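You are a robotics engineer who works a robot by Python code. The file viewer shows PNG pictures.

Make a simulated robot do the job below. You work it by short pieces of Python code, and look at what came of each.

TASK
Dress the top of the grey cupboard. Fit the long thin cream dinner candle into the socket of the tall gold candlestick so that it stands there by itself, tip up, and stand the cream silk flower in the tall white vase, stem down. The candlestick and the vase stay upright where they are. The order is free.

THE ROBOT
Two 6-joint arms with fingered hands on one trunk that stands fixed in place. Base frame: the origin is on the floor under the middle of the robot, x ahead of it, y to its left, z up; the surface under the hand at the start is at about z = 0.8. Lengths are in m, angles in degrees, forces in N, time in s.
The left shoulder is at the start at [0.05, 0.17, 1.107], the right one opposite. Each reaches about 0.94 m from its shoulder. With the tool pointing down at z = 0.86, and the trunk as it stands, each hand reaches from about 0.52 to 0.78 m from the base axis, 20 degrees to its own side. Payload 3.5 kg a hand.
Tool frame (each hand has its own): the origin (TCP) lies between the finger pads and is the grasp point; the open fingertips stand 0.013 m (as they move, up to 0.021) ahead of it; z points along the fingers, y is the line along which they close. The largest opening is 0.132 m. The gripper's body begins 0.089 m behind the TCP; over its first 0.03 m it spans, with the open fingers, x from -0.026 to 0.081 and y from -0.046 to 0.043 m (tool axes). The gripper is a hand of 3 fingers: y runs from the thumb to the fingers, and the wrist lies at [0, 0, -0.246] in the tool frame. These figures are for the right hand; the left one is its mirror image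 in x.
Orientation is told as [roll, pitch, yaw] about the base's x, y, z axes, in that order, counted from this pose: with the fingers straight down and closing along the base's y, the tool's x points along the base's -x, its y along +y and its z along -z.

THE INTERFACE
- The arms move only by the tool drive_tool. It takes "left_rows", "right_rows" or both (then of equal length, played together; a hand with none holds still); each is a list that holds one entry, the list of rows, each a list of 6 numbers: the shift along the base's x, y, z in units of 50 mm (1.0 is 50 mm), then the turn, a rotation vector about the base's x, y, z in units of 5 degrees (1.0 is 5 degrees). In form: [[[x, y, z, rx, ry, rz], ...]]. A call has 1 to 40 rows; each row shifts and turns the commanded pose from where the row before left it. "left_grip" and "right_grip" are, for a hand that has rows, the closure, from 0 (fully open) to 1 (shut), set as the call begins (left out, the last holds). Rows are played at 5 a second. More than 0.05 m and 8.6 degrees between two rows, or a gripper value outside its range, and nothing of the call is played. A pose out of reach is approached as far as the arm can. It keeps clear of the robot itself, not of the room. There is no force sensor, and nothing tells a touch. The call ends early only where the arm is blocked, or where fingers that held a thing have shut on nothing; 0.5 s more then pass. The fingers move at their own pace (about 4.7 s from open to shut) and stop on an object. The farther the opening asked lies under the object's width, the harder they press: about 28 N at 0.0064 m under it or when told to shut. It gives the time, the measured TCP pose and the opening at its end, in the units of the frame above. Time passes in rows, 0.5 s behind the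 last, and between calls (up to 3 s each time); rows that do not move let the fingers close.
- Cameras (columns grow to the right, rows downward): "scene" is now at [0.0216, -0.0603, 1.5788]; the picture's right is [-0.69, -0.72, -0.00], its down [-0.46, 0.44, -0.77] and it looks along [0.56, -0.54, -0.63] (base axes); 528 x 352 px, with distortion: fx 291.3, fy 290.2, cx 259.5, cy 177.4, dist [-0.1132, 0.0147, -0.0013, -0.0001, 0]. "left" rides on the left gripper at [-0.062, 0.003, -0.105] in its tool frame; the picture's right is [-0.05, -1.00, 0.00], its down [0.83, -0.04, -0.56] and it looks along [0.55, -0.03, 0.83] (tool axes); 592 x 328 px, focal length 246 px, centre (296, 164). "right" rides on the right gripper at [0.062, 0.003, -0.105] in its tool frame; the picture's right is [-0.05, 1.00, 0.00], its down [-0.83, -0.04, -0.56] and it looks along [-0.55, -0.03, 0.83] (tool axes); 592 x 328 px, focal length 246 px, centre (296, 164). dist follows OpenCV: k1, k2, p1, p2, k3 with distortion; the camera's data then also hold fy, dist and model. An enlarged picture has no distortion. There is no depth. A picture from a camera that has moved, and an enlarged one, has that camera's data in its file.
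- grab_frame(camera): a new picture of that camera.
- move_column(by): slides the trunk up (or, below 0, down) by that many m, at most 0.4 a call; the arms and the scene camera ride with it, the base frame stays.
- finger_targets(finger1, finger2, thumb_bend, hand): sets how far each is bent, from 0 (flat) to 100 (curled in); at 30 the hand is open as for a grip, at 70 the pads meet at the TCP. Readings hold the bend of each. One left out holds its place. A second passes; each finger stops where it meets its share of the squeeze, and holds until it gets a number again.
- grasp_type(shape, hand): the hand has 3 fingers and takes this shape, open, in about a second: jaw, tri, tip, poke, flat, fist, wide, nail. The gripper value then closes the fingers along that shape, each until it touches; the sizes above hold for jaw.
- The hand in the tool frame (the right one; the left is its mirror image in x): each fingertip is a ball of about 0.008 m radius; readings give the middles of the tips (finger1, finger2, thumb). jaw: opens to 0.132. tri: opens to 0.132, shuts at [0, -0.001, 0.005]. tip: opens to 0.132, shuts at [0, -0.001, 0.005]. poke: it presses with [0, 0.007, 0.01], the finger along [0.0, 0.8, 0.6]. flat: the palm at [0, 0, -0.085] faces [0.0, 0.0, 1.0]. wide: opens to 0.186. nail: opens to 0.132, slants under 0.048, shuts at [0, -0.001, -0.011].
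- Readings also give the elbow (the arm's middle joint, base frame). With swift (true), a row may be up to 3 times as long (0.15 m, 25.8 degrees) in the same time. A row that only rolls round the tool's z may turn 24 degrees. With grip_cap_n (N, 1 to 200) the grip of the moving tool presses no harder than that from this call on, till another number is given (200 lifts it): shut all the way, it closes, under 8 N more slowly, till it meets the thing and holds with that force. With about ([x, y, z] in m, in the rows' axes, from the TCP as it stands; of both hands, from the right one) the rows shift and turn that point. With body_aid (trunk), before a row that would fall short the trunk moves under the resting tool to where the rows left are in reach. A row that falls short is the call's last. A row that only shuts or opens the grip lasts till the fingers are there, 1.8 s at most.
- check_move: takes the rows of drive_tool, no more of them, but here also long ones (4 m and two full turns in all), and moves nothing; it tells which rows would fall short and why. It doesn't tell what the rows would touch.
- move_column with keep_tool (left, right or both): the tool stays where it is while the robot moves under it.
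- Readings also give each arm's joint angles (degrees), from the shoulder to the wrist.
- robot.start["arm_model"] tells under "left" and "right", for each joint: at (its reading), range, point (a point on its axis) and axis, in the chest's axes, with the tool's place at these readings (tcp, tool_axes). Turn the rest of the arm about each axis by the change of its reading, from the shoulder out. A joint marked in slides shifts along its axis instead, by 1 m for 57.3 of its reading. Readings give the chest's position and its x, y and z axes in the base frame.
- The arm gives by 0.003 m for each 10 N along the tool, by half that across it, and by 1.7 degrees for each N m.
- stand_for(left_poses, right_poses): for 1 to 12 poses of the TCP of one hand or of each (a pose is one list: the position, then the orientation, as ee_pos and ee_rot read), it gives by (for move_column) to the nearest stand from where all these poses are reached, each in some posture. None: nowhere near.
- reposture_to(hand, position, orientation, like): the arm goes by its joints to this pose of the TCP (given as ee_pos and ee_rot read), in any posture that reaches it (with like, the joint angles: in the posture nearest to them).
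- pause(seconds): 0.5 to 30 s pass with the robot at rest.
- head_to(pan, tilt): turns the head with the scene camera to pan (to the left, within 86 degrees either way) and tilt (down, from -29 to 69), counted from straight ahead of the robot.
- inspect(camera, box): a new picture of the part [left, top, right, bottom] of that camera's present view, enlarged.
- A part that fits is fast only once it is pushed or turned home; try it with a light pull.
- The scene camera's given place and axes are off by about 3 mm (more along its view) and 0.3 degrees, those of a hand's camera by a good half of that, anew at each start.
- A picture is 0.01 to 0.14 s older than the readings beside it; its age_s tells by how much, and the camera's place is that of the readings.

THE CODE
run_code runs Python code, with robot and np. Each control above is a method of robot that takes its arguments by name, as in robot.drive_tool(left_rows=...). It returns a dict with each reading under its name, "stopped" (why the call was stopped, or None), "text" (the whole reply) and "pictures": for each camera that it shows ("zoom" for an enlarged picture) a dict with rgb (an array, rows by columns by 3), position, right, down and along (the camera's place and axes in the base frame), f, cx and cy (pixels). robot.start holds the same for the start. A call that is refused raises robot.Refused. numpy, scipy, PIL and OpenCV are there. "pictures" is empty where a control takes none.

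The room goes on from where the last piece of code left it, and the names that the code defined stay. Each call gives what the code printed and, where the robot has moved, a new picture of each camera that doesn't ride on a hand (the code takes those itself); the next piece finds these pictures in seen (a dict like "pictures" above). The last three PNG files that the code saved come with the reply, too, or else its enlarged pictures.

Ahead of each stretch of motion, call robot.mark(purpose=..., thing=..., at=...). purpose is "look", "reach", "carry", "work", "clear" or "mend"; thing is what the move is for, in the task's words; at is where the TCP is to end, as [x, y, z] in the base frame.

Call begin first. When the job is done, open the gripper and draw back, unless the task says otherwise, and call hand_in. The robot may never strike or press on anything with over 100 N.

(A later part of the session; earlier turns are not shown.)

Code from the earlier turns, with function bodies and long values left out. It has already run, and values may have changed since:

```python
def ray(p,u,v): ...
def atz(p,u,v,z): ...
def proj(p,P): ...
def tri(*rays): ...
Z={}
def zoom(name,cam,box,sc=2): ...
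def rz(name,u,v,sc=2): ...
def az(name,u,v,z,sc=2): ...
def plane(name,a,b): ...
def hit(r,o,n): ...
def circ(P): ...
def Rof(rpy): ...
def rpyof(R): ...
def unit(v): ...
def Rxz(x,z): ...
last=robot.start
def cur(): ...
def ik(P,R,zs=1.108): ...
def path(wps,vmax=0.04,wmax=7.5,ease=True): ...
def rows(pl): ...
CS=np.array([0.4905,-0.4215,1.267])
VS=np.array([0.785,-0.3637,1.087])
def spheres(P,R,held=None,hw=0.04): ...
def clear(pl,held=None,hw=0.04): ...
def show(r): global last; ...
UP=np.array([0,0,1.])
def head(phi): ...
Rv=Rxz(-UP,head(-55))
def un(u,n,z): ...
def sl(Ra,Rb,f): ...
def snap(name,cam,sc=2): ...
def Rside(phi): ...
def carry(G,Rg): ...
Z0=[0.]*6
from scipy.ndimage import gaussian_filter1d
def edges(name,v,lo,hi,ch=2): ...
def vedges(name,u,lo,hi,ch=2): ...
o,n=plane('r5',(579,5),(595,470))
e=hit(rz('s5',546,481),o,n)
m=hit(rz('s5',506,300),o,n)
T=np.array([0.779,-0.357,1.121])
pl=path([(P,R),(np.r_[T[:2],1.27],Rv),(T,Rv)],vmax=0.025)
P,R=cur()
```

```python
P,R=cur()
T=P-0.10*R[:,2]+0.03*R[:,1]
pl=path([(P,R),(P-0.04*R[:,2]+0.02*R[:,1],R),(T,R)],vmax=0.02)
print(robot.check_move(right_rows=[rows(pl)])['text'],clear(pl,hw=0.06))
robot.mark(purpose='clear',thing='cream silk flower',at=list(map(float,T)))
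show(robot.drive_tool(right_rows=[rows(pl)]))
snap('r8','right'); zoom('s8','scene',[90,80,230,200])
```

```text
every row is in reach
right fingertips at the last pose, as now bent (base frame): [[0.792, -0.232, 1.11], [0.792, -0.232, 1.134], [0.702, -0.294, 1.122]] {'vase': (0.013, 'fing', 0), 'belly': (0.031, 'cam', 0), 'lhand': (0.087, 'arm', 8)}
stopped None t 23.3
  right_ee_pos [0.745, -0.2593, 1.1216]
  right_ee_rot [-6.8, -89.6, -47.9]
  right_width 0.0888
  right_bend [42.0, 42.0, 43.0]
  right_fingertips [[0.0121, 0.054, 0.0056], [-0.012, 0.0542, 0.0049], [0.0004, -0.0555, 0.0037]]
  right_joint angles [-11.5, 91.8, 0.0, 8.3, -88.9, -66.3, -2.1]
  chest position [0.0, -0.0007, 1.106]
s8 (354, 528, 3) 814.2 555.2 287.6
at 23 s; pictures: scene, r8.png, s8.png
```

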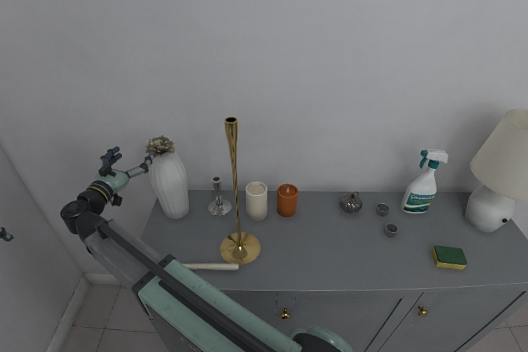

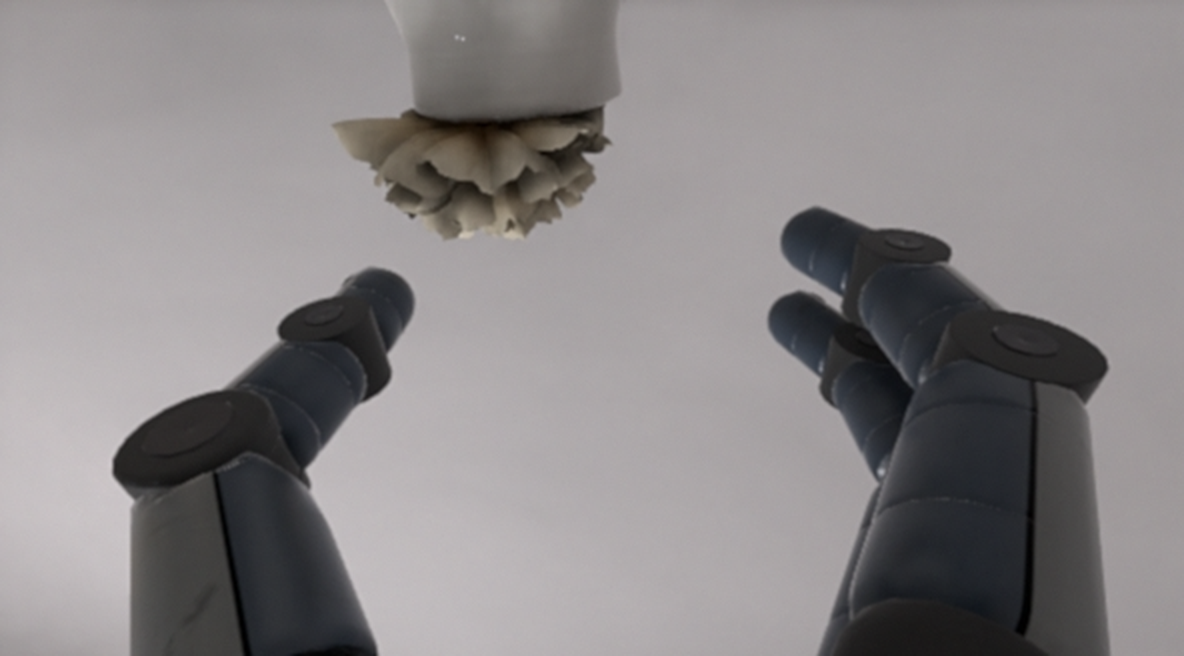

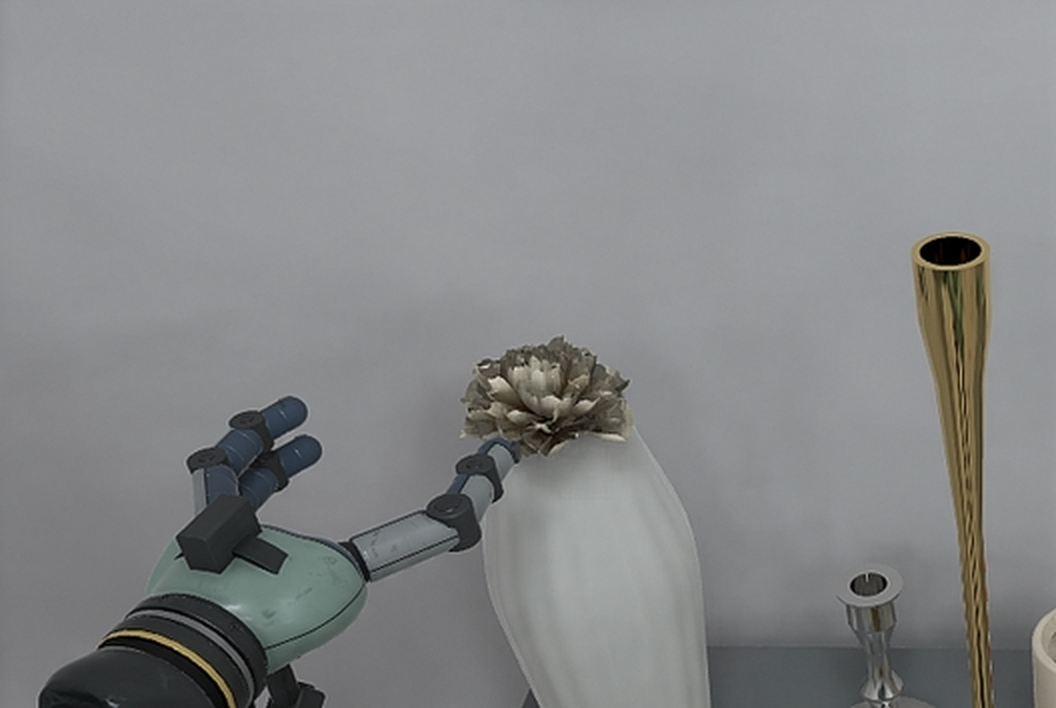

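```python
p=Z['s_candle']; im=p['rgb'].astype(float).mean(2)
def sub(g,i): return i+0.5*(g[i-1]-g[i+1])/(g[i-1]-2*g[i]+g[i+1])
Ct=np.array([0.6017,-0.1939,0.8055]); Cb=np.array([0.4321,-0.3643,0.8105]); cd=unit(Ct-Cb)
nv=unit(np.cross(cd,UP))
for u in list(range(76,340,20))+[350,360,370,375,380,384]:
    col=p['rgb'][:,u-1:u+2,2].astype(float).mean(1); g=gaussian_filter1d(col,0.8,order=1)
    a=sub(g,178+np.argmax(g[178:198])); b=sub(g,203+np.argmin(g[203:222]))
    X=hit(ray(p,u,(a+b)/2),Cb,nv); d1=ray(p,u,a)[1]; d2=ray(p,u,b)[1]
    print(u,round((X-Cb)@cd,4),X,round(np.linalg.norm(d1-d2)*np.linalg.norm(X-p['position']),4))
Gc=Cb+0.092*cd; print(Gc)
Rc=Rxz(cd,-UP); print(rpyof(Rc))
P,R=cur()
H=Gc+[0,0,0.085]
pl=path([(P,R),(np.array([0.62,-0.245,1.03]),sl(R,Rc,0.5)),(H,Rc)],vmax=0.04,wmax=8)
print(len(pl),clear(pl,hw=0.06),robot.check_move(right_rows=[rows(pl)])['text'])
for p_ in pl[::3]+[pl[-1]]: print(p_[0],ik(*p_).round(0))
```

```text
76 0.2285 [ 0.5933 -0.2024  0.8061] 0.0113
96 0.2137 [ 0.5828 -0.2128  0.8065] 0.0123
116 0.1989 [ 0.5724 -0.2233  0.8071] 0.0132
136 0.1842 [ 0.562  -0.2338  0.8076] 0.0142
156 0.1694 [ 0.5516 -0.2442  0.808 ] 0.015
176 0.1548 [ 0.5413 -0.2546  0.8082] 0.0158
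196 0.1401 [ 0.5309 -0.265   0.8085] 0.0166
216 0.1254 [ 0.5205 -0.2754  0.8092] 0.0174
236 0.1107 [ 0.5102 -0.2858  0.8096] 0.0185
256 0.096 [ 0.4999 -0.2962  0.8101] 0.0194
276 0.0814 [ 0.4895 -0.3066  0.8105] 0.02
296 0.0668 [ 0.4792 -0.3169  0.8108] 0.0205
316 0.0522 [ 0.469  -0.3273  0.811 ] 0.0204
336 0.0376 [ 0.4587 -0.3376  0.8115] 0.0205
350 0.0274 [ 0.4514 -0.3449  0.8121] 0.0209
360 0.0201 [ 0.4463 -0.35    0.8123] 0.021
370 0.0128 [ 0.4412 -0.3552  0.8125] 0.0209
375 0.0092 [ 0.4386 -0.3578  0.8126] 0.0203
380 0.0055 [ 0.436  -0.3603  0.8128] 0.0194
384 0.0026 [ 0.434  -0.3624  0.8128] 0.0188
[ 0.497  -0.2991  0.8086]
[   0.        0.     -134.8652]
18 {'stick': (0.052, 'arm', 17), 'vase': (0.085, 'fing', 0), 'belly': (0.089, 'fing', 0), 'lhand': (0.067, 'arm', 4)} every row is in reach
right fingertips at the last pose, as now bent (base frame): [[0.544, -0.328, 0.889], [0.527, -0.345, 0.889], [0.458, -0.26, 0.89]]
[ 0.745  -0.2593  1.1216] [-11.  92.   8. -89. -66.  -2.]
[ 0.7115 -0.2506  1.1013] [-14.  94.   8. -78. -77.   1.]
[ 0.6614 -0.2455  1.0649] [-14.  97.   8. -62. -89.   8.]
[ 0.6117 -0.2453  1.0226] [-10. 100.   7. -45. -97.  18.]
[ 0.5623 -0.2591  0.9725] [ -2. 100.   5. -26. -98.  26.]
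[ 0.5133 -0.2876  0.9144] [ 11.  96.   3.  -6. -95.  29.]
[ 0.497  -0.2991  0.8936] [ 16.  94.   3.  -0. -94.  29.]
at 23 s; pictures: scene
```

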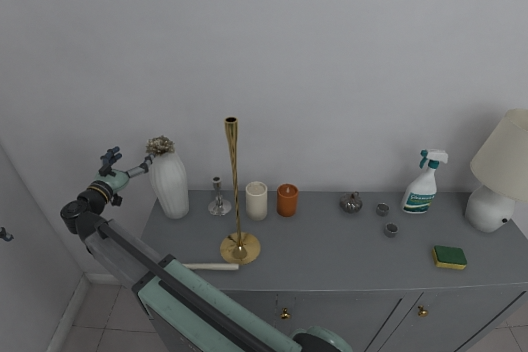

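```python
robot.mark(purpose='reach',thing='long thin cream dinner candle',at=list(map(float,Gc+[0,0,0.006])))
show(robot.drive_tool(right_rows=[rows(pl)],right_grip=0.66))
snap('r9','right'); zoom('l9','left',[460,100,592,210]); zoom('r9z','right',[200,120,420,300])
```

```text
stopped None t 27.1
  right_ee_pos [0.4974, -0.2997, 0.8952]
  right_ee_rot [-0.1, -0.1, -134.9]
  right_width 0.0443
  right_bend [57.0, 56.0, 57.0]
  right_fingertips [[0.0126, 0.0296, 0.005], [-0.0121, 0.0308, 0.0049], [0.0001, -0.031, 0.0038]]
  right_joint angles [16.0, 94.3, 0.0, 2.7, 0.0, -94.5, 28.8]
  chest position [-0.0002, -0.001, 1.106]
l9 (328, 592, 3) 734.4 -290.6 190.8
r9z (328, 592, 3) 448.8 270.5 80.2
at 27 s; pictures: scene, r9.png, l9.png, r9z.png
```

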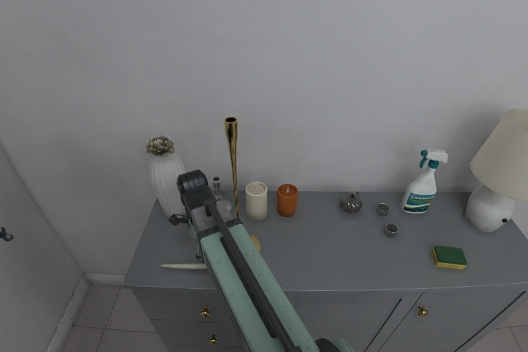

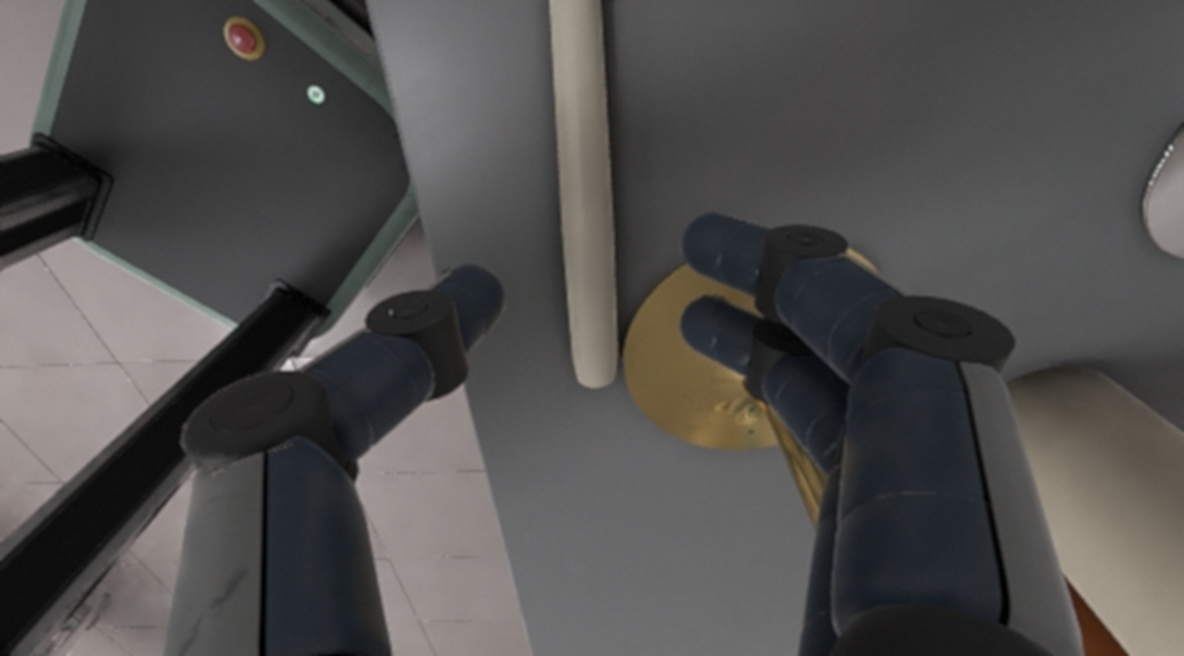

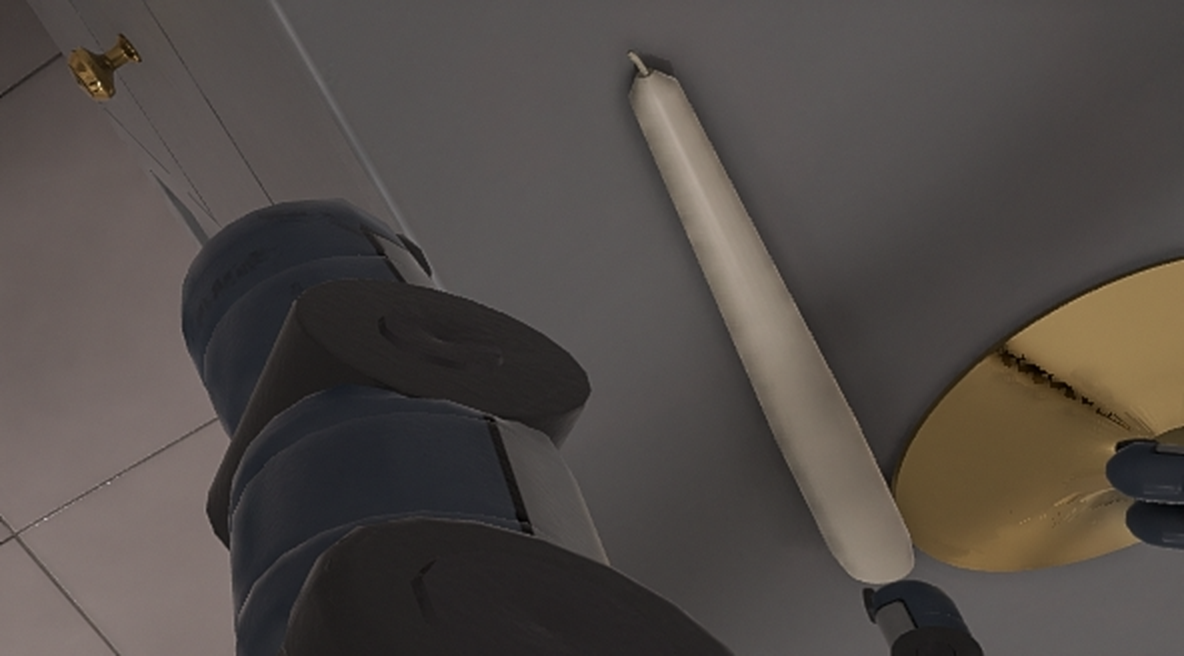

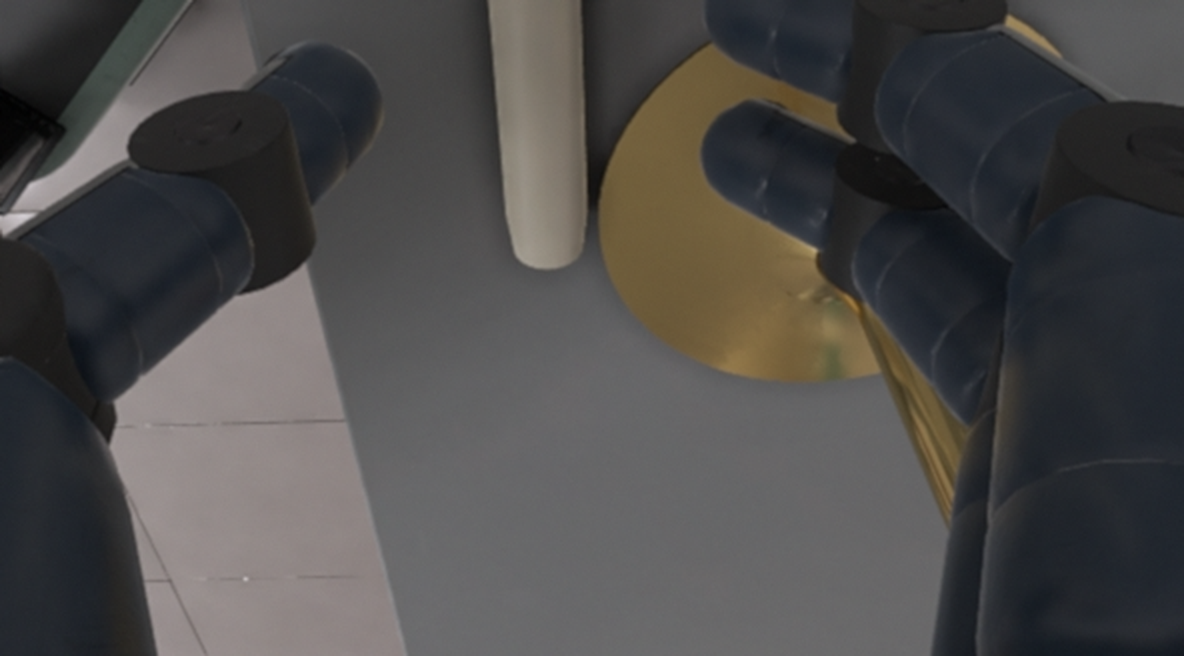

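```python
os_,ns=plane('s_candle',(150,400.5),(740,399))
ol,nl=plane('l9',(655,92),(870,535))
for uv in [(576,5),(583,140),(589,260),(594,360)]:
    print(uv,hit(rz('r9',*uv),os_,ns),hit(rz('r9',*uv),ol,nl))
# foot circle from three cameras
for z in (0.800,0.803,0.806):
    print(z)
    print(circ([az('s_candle',*uv,z) for uv in [(624,245),(962,232),(810,103),(800,379),(690,135),(920,145),(660,334),(920,328)]]))
    print(circ([az('r9z',*uv,z) for uv in [(599,220),(620,140),(710,45),(640,318),(700,363),(790,382),(875,374),(1010,16),(1058,55)]]))
    print(circ([az('l9',*uv,z) for uv in [(894,495),(930,410),(1000,347),(1100,287),(1180,261),(1000,571),(1100,560),(1180,532),(930,554)]]))
    print(circ([az('r_far',*uv,z) for uv in [(541,165),(560,110),(615,71),(565,212),(630,235)]]))
P,R=cur()
for t in last['right_fingertips']: print(proj(Z['l9'],P+R@t)*2)
```

```text
(576, 5) [ 0.5384 -0.2555  0.8104] [ 0.5383 -0.2554  0.8073]
(583, 140) [ 0.509  -0.2845  0.8121] [ 0.5085 -0.2849  0.8093]
(589, 260) [ 0.4753 -0.3177  0.8141] [ 0.4745 -0.3184  0.8119]
(594, 360) [ 0.4393 -0.3533  0.8163] [ 0.4383 -0.3541  0.8146]
0.8
(array([ 0.4905, -0.4224]), np.float64(0.06617574256900205), np.float64(0.0003053668143681715))
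(array([ 0.4865, -0.4221]), np.float64(0.06720106486922249), np.float64(0.0007566053544457718))
(array([ 0.4838, -0.4269]), np.float64(0.06855446402780135), np.float64(0.001716542616202854))
(array([ 0.4906, -0.417 ]), np.float64(0.06647938461872345), np.float64(0.0020412917891414195))
0.803
(array([ 0.4887, -0.421 ]), np.float64(0.06592082830640907), np.float64(0.0003041905169313547))
(array([ 0.4873, -0.4196]), np.float64(0.06619254463606736), np.float64(0.000745250596750846))
(array([ 0.4857, -0.4226]), np.float64(0.06805382285914353), np.float64(0.0017040070079993724))
(array([ 0.488, -0.419]), np.float64(0.06595920164048645), np.float64(0.0020253192399311976))
0.806
(array([ 0.4869, -0.4196]), np.float64(0.06566591404381755), np.float64(0.000303014219496231))
(array([ 0.4882, -0.4172]), np.float64(0.06518402440291236), np.float64(0.0007338958390536998))
(array([ 0.4876, -0.4182]), np.float64(0.0675531816904888), np.float64(0.0016914713997982223))
(array([ 0.4854, -0.4211]), np.float64(0.06543901866224887), np.float64(0.002009346690722294))
[1147.2901  465.0892]
[1169.2187  515.5845]
[914.1009 605.068 ]
at 27 s; pictures: none, as the robot has not moved
```

```python
cd=unit([0.5384-0.4388,-0.2555+0.3537,-0.028*0.14]); Rc=Rxz(cd,unit(-UP+(UP@cd)*cd)); print(rpyof(Rc))
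Gc=np.array([0.4945,-0.2987,0.8158])
pl=path([cur(),(Gc,Rc)],vmax=0.022)
show(robot.drive_tool(right_rows=[rows(pl)],right_grip=0.70))
snap('r10','right'); zoom('l10','left',[480,115,580,200])
```

```text
[  -0.       -1.6054 -135.4055]
stopped None t 28.8
  right_ee_pos [0.4957, -0.2965, 0.8145]
  right_ee_rot [-0.3, -1.6, -135.3]
  right_width 0.0389
  right_bend [58.0, 58.0, 58.0]
  right_fingertips [[0.0121, 0.0268, 0.0048], [-0.0124, 0.0281, 0.0057], [0.0, -0.0286, 0.0041]]
  right_joint angles [15.3, 84.5, 0.0, 2.8, -1.2, -85.5, 30.1]
  chest position [-0.0002, -0.001, 1.106]
l10 (328, 592, 3) 950.4 -550.2 189.1
at 29 s; pictures: scene, r10.png, l10.png
```

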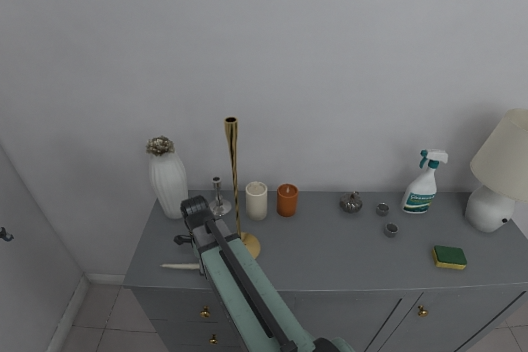

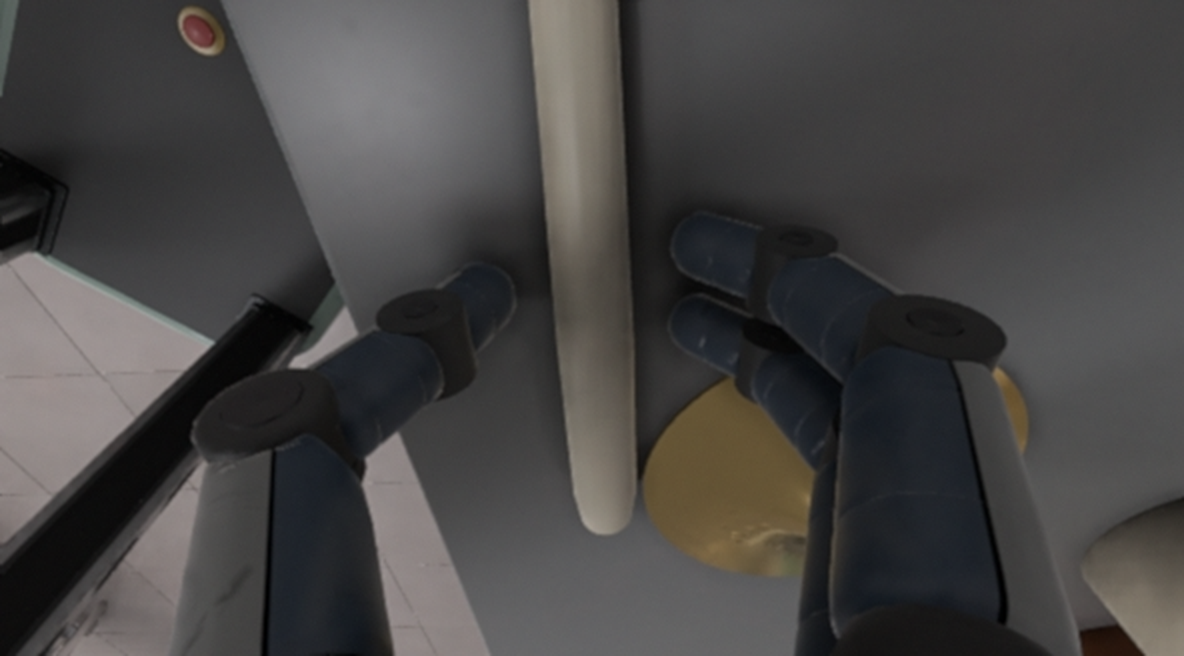

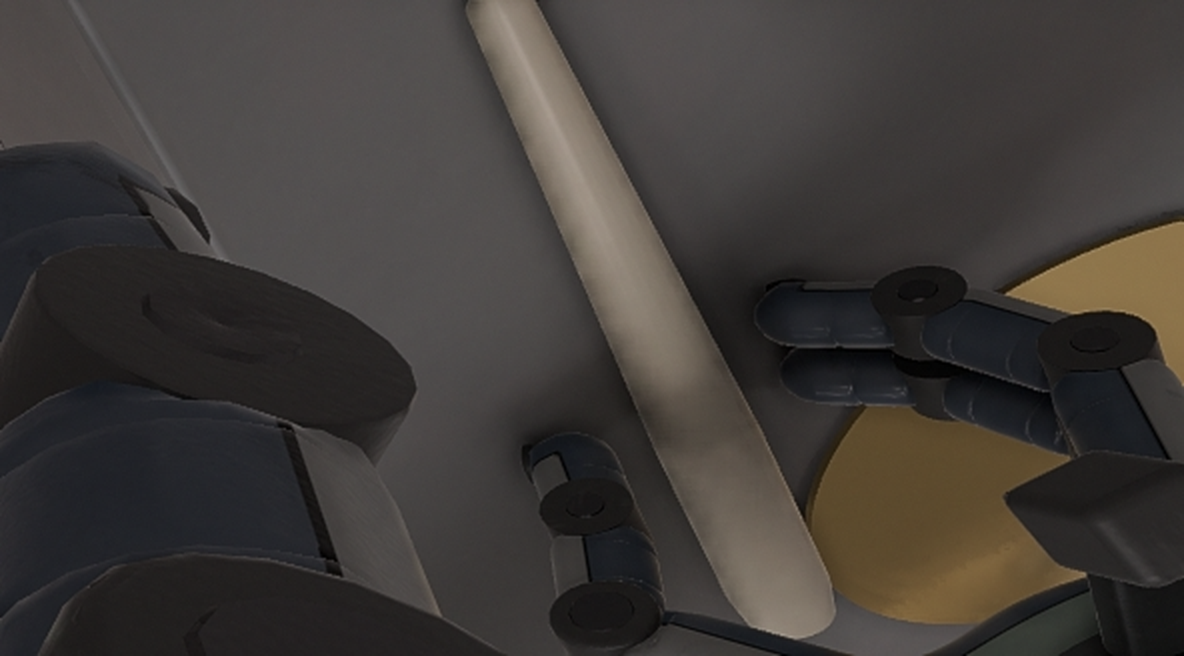

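```python
def bedges(name,v,lo,hi,ch=0,s=1.0):
    im=Z[name]['rgb'].astype(float); r=im[v-2:v+3,:,ch].mean(0); g=gaussian_filter1d(r,s,order=1)
    a=lo+np.argmax(g[lo:hi]); b=lo+np.argmin(g[lo:hi]); return sub(g,a),sub(g,b)
for zc in(0.809,0.8118):
  A0=np.array([0.4950,-0.2982,zc])
  for ds in(-0.06,-0.04,-0.02,0,0.02,0.04):
    out=[]
    for name in('r9','r10'):
        p=Z[name]; X=A0+cd*ds; u,v=proj(p,X); a,b=bedges(name,int(round(v)),int(u-(27 if name=='r10' else 17)+(5 if ds<-0.03 and name=='r10' else 0)),int(u+(27 if name=='r10' else 16)-(6 if ds<-0.03 and name=='r10' else 0))); 
        d1=ray(p,a,v)[1];d2=ray(p,b,v)[1]; out.append(np.linalg.norm(d1-d2)*np.linalg.norm(X-p['position']))
    print(zc,ds,np.round(out,5),round(out[1]/out[0],4))
P,R=cur()
for t in last['right_fingertips']: print(proj(Z['l10'],P+R@t)*2)
ol,nl=plane('l10',(522,40),(762,560))
for uv in [(580,100),(593,295),(603,450)]:
    X=hit(rz('r10',*uv),ol,nl); print(X,R.T@(X-P))
```

```text
0.809 -0.06 [0.0219 0.0217] 0.9913
0.809 -0.04 [0.0215 0.0214] 0.9952
0.809 -0.02 [0.0214 0.0214] 0.9994
0.809 0 [0.0203 0.0202] 0.9935
0.809 0.02 [0.0191 0.019 ] 0.9948
0.809 0.04 [0.018  0.0177] 0.9829
0.8118 -0.06 [0.0216 0.0213] 0.9848
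0.8118 -0.04 [0.0211 0.0209] 0.9878
0.8118 -0.02 [0.0211 0.0208] 0.9873
0.8118 0 [0.0201 0.0197] 0.983
0.8118 0.02 [0.0189 0.0186] 0.9881
0.8118 0.04 [0.0178 0.0173] 0.9731
[787.1864 302.6759]
[816.7325 361.2047]
[566.19   455.8164]
[ 0.5257 -0.2663  0.8104] [ 0.0427 -0.0004  0.0029]
[ 0.4935 -0.2985  0.8106] [-0.0028 -0.0001  0.0039]
[ 0.4526 -0.3392  0.8112] [-0.0605  0.0001  0.005 ]
at 29 s; pictures: none, as the robot has not moved
```

```python
show(robot.drive_tool(right_rows=[[Z0]],right_grip=1.0,grip_cap_n=20))
snap('r11','right')
P,R=cur()
CS=np.array([0.4875,-0.4195,1.268])
def Rup(phi): return Rxz(UP,head(phi))
cn=[(np.array([x,0,0.005]),0.011) for x in np.linspace(-0.082,0.15,9)]
for phi in(-70,-80,-90):
    print(phi,ik(CS+[0,0,0.06],Rup(phi)).round(1),ik(CS+[0,0,0.12],Rup(phi)).round(1),ik(CS+[0,0,0.06]-0.09*head(phi),Rup(phi)).round(1))
```

```text
stopped None t 30.7
  right_ee_pos [0.4953, -0.2963, 0.8146]
  right_ee_rot [-0.3, -1.6, -135.3]
  right_width 0.0137
  right_bend [66.0, 66.0, 65.0]
  right_fingertips [[0.0119, 0.0147, 0.0057], [-0.0121, 0.015, 0.005], [-0.0001, -0.0163, 0.0037]]
  right_joint angles [15.3, 84.5, 0.0, 2.8, -1.2, -85.6, 30.1]
  chest position [-0.0001, -0.001, 1.106]
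-70 [  2.8 121.9  -0.2 -77.5 -70.8 146. ] [  2.8 128.4   1.8 -75.4 -72.3 139.4] [-11.8 123.7  -1.4 -85.4 -83.2 146. ]
-80 [  0.9 119.1   1.8 -84.6 -80.5 150.4] [  0.9 125.3   3.7 -83.6 -81.1 144.2] [-12.3 119.6   1.5 -91.1 -92.  150.4]
-90 [  0.3 116.7   4.  -89.9 -89.7 153.3] [  0.3 122.6   5.7 -89.8 -89.7 147.4] [ -11.3  116.2    4.4  -95.1 -100.1  153.3]
at 31 s; pictures: scene, r11.png
```

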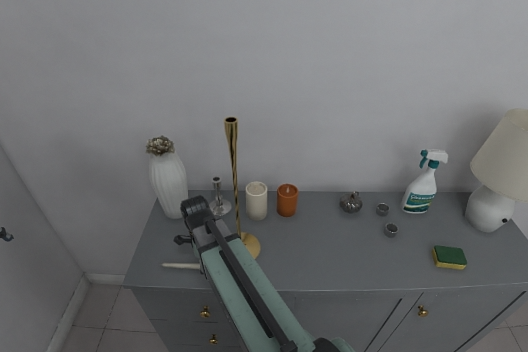

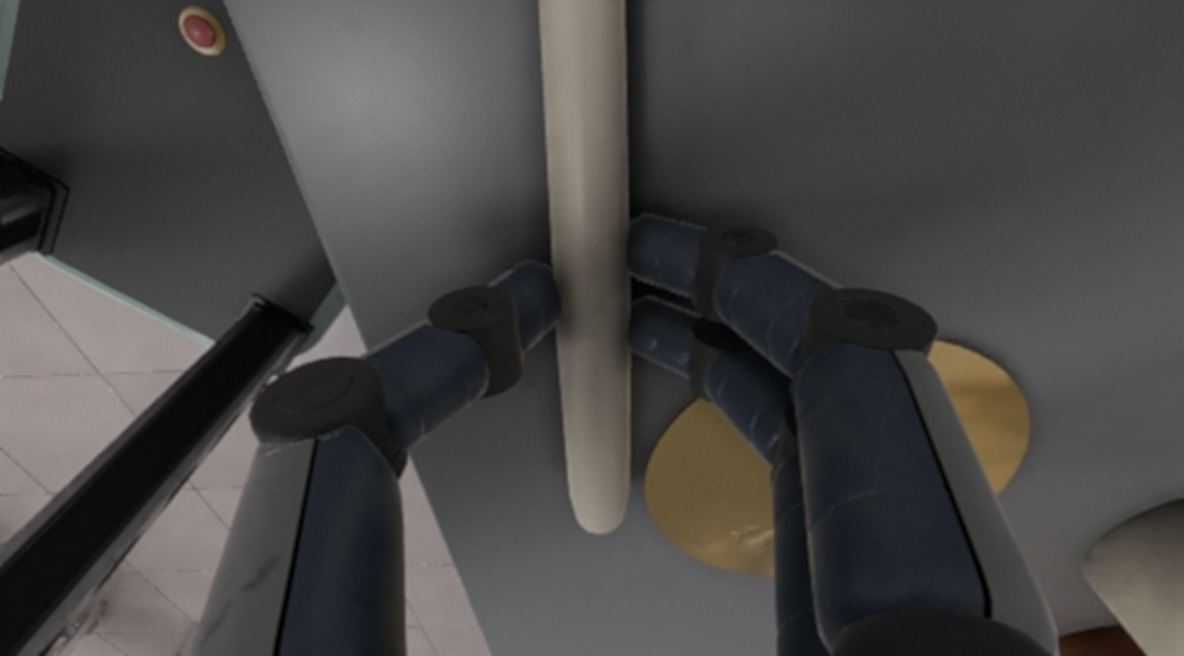

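```python
P,R=cur(); Ri=Rup(-88)
Hh=CS+[0,0,0.118]-0.005*head(-88)
def cpath(P,R,lift=True):
    w=[(P,R)]+([(P+[0,0.012,0.07],R)] if lift else [])
    return path(w+[(np.array([0.51,-0.255,1.10]),sl(R,Ri,0.42)),(np.array([0.505,-0.29,1.34]),sl(R,Ri,0.88)),(Hh+[0.004,0.06,0.008],Ri),(Hh,Ri)],vmax=0.033,wmax=6.5)
pc=cpath(P,R)
print(len(pc),clear(pc[3:-4],cn),clear(pc[-4:],cn),robot.check_move(right_rows=[rows(pc)])['text'])
for p_ in pc[::3]: print(p_[0],ik(*p_).round(0))
robot.mark(purpose='carry',thing='long thin cream dinner candle',at=list(map(float,CS+[0,0.005,0.06])))
show(robot.drive_tool(right_rows=[rows(pc[:4])]))
snap('r12','right'); zoom('l12','left',[460,100,592,210])
```

```text
31 {'stick': (0.068, 'held', 0), 'foot': (0.065, 'held', 0), 'top': (0.059, 'held', 0)} {'stick': (0.026, 'held', 3)} right hand would fall short: row 8, 9, 10, 11, 12, 13, 14, 15, 16, 17, 18, 19, 21, 24, 27 (row 8: joint 3 at its end (1 is at the shoulder); short by 0.015 m and 5.0 degrees; another posture of the arm reaches the last pose; with body_aid the robot looks for a place from which the rows are in reach)
right fingertips at the last pose, as now bent (base frame): [[0.472, -0.422, 1.398], [0.472, -0.421, 1.374], [0.503, -0.419, 1.386]]
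[ 0.4953 -0.2963  0.8146] [ 15.  84.   3.  -1. -85.  30.]
[ 0.4953 -0.2852  0.879 ] [ 14.  92.   3.  -1. -93.  31.]
[ 0.4996 -0.2698  0.9688] [ 10. 104.   1.  -4. -95.  44.]
[ 0.5054 -0.2606  1.0241] [  5. 111.  -1. -12. -90.  61.]
[ 0.5093 -0.2557  1.073 ] [ -2. 115.  -2. -25. -86.  79.]
[ 0.5099 -0.2556  1.1314] [-10. 118.  -2. -41. -87.  97.]
[ 0.5092 -0.2613  1.205 ] [-15. 121.  -1. -58. -90. 112.]
[ 0.5074 -0.2737  1.2797] [-17. 122.   2. -73. -93. 124.]
[ 0.505  -0.2897  1.3391] [-17. 122.   4. -86. -96. 137.]
[ 0.4918 -0.3502  1.3937] [ -9. 123.   6. -93. -95. 146.]
[ 0.4873 -0.4145  1.386 ] [ -0. 123.   5. -89. -89. 147.]
stopped None t 31.9
  right_ee_pos [0.4944, -0.2844, 0.8794]
  right_ee_rot [-0.4, -1.6, -135.3]
  right_width 0.0134
  right_bend [67.0, 66.0, 66.0]
  right_fingertips [[0.0119, 0.0144, 0.0047], [-0.012, 0.0144, 0.0043], [0.0, -0.0151, 0.0039]]
  right_joint angles [13.9, 92.4, 0.0, 2.5, -1.2, -93.5, 31.3]
  chest position [-0.0001, -0.001, 1.106]
l12 (328, 592, 3) 734.4 -290.6 190.8
at 32 s; pictures: scene, r12.png, l12.png
```

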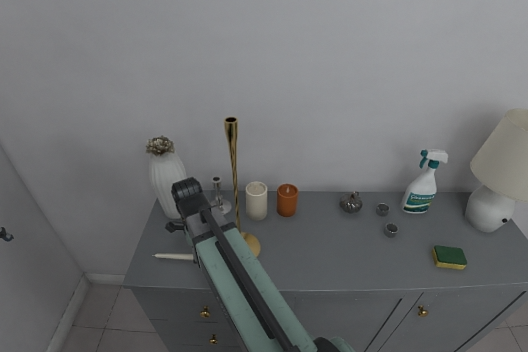

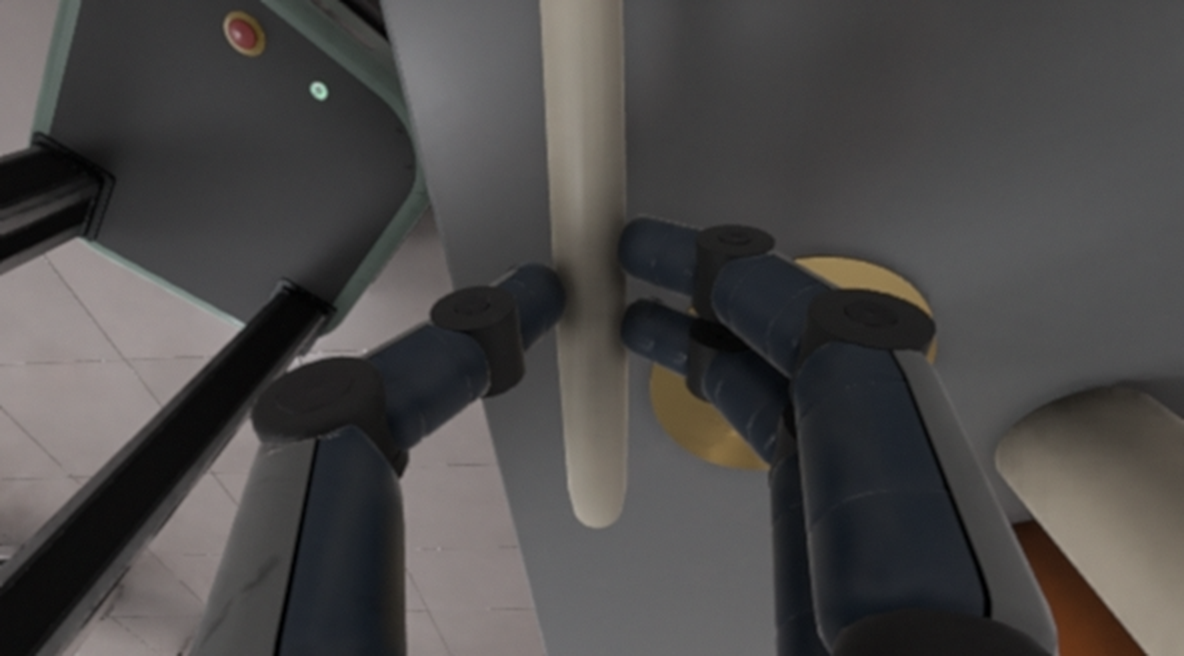

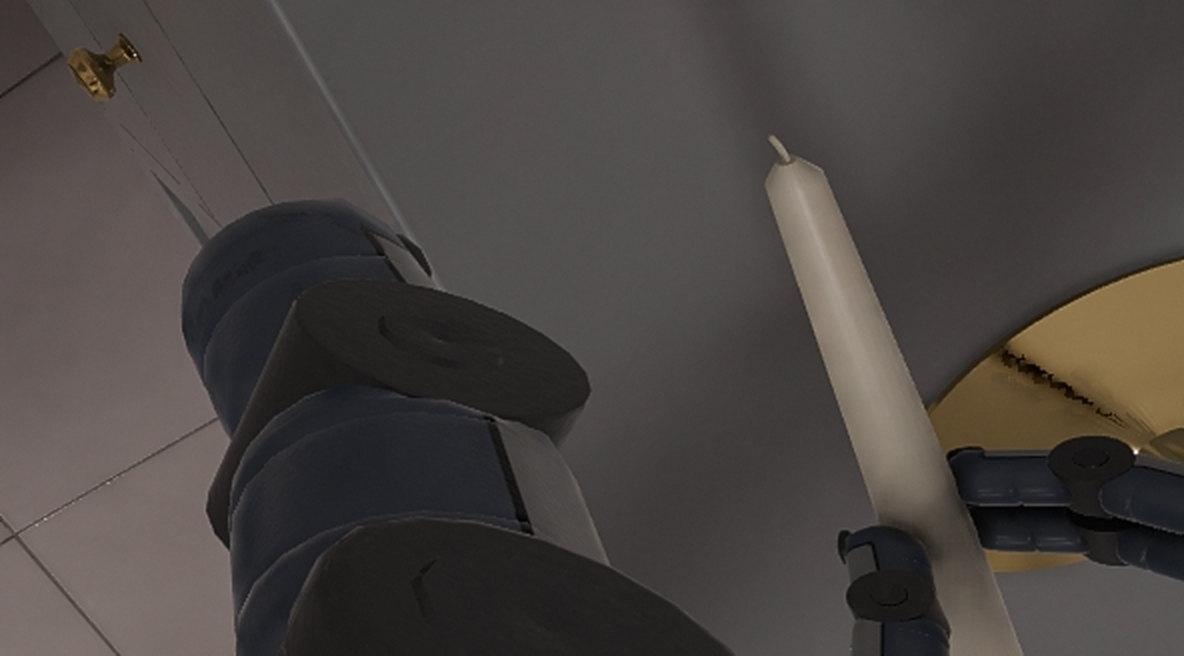

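```python
P,R=cur()
ol,nl=plane('l12',(795,180),(930,520))
for uv in [(585,100),(593,295),(596,450)]:
    X=hit(rz('r12',*uv),ol,nl); print(X,R.T@(X-P))
def widths(name): return np.array([np.diff(bedges(name,v,262,320))[0] for v in(10,40,70,200,230)])
for n in('r10','r11','r12'): print(n,widths(n))
show(robot.pause(seconds=1.0))
snap('r13','right'); print(widths('r13')); zoom('r13z','right',[230,80,370,200])
```

```text
[ 0.5266 -0.2544  0.8733] [0.0442 0.0013 0.0048]
[ 0.4934 -0.2862  0.8743] [-0.0018  0.0007  0.0052]
[ 0.4529 -0.3238  0.8776] [-0.0571 -0.0012  0.0034]
r10 [44.5813 43.1639 42.3116 35.8692 33.4819]
r11 [42.8737 41.8575 41.0026 34.8217 31.9667]
r12 [40.9972 40.4559 39.1932 33.9073 30.9224]
stopped None t 32.9
  right_ee_pos [0.4944, -0.2844, 0.8795]
  right_ee_rot [-0.4, -1.6, -135.3]
  right_width 0.0134
  right_bend [67.0, 66.0, 66.0]
  right_fingertips [[0.0119, 0.0144, 0.0047], [-0.012, 0.0144, 0.0043], [0.0, -0.0151, 0.0039]]
  right_joint angles [13.9, 92.4, 0.0, 2.5, -1.2, -93.5, 31.3]
  chest position [-0.0001, -0.001, 1.106]
[40.9742 40.5278 39.2086 33.8971 30.9439]
r13z (328, 592, 3) 673.2 285.1 229.6
at 33 s; pictures: scene, r13.png, r13z.png
```

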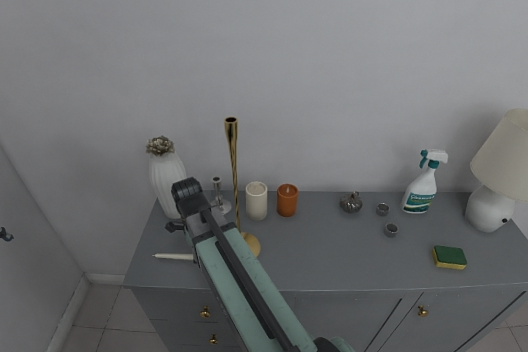

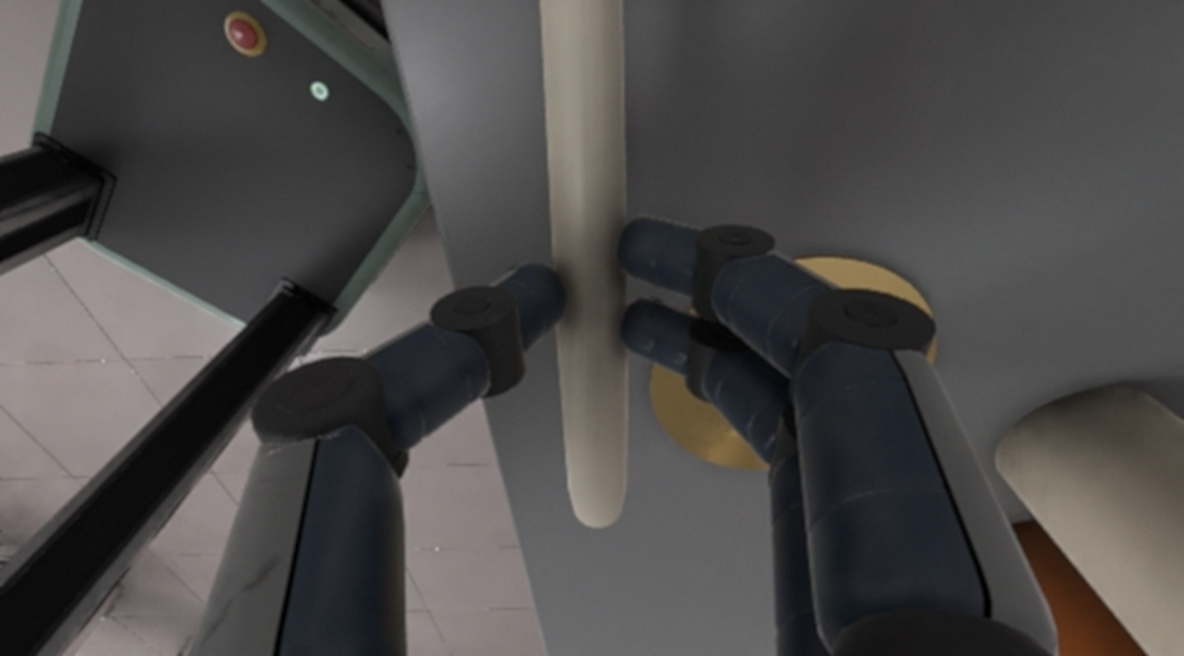

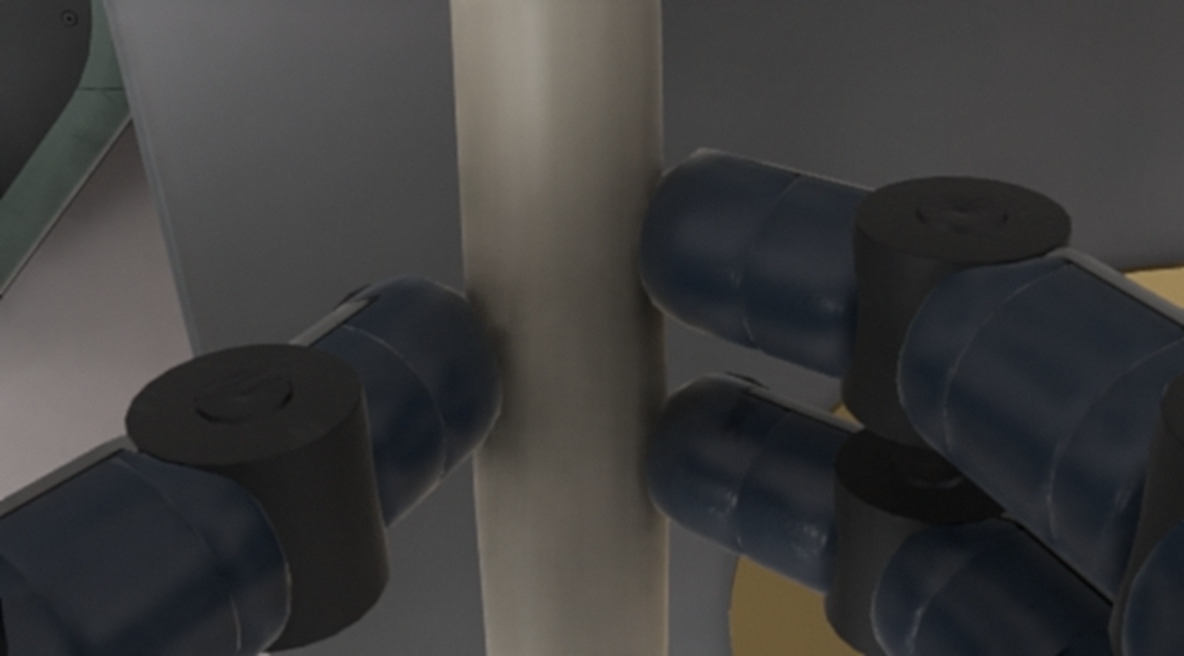

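```python
P,R=cur()
pc=path([(P,R),(np.array([0.54,-0.262,0.99]),sl(R,Ri,0.17)),(np.array([0.575,-0.26,1.12]),sl(R,Ri,0.45)),(np.array([0.535,-0.305,1.34]),sl(R,Ri,0.88)),(Hh+[0.012,0.05,0.008],Ri),(Hh,Ri)],vmax=0.033,wmax=6.5)
c=clear(pc[:-5],cn); t=robot.check_move(right_rows=[rows(pc)])['text']
print(len(pc),c,clear(pc[-5:],cn),t)
for p_ in pc[::3]: print(p_[0],ik(*p_).round(0))
if t.startswith('every row') and min(v[0] for v in c.values())>0.04:
    show(robot.drive_tool(right_rows=[rows(pc)]))
    snap('r14','right'); zoom('r14z','right',[240,235,360,328]); zoom('s14','scene',[186,80,274,138])
```

```text
28 {'stick': (0.069, 'held', 0), 'foot': (0.066, 'held', 0), 'top': (0.059, 'held', 0)} {'stick': (0.026, 'held', 4)} every row is in reach
right fingertips at the last pose, as now bent (base frame): [[0.473, -0.422, 1.398], [0.473, -0.422, 1.374], [0.502, -0.42, 1.386]]
[ 0.4944 -0.2844  0.8795] [ 14.  92.   3.  -1. -93.  32.]
[ 0.52   -0.2699  0.9377] [ 10.  99.   2.  -3. -92.  43.]
[ 0.5478 -0.2614  1.0128] [  5. 107.   1. -11. -88.  61.]
[ 0.568  -0.2603  1.0714] [ -1. 112.   1. -23. -84.  78.]
[ 0.5748 -0.2602  1.1335] [ -7. 115.   1. -39. -83.  97.]
[ 0.5675 -0.2676  1.2075] [-12. 118.   2. -55. -86. 112.]
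[ 0.553  -0.2835  1.2782] [-14. 120.   4. -70. -89. 125.]
[ 0.5365 -0.3031  1.3354] [-14. 121.   5. -83. -93. 137.]
[ 0.5042 -0.3529  1.3915] [ -8. 123.   6. -93. -95. 146.]
[ 0.4873 -0.4145  1.386 ] [ -0. 123.   5. -89. -89. 147.]
stopped None t 38.8
  right_ee_pos [0.4867, -0.4166, 1.3868]
  right_ee_rot [-16.4, 89.8, 75.4]
  right_width 0.0134
  right_bend [67.0, 67.0, 66.0]
  right_fingertips [[0.0119, 0.0144, 0.0047], [-0.012, 0.0144, 0.0043], [0.0, -0.0151, 0.0039]]
  right_joint angles [0.0, 123.2, 0.0, 5.3, -88.9, -88.6, 146.9]
  chest position [-0.0001, -0.0009, 1.106]
r14z (328, 592, 3) 868.6 281.9 -250.4
s14 (354, 528, 3) 1716.6 441.2 587.3
at 39 s; pictures: scene, r14.png, r14z.png, s14.png
```

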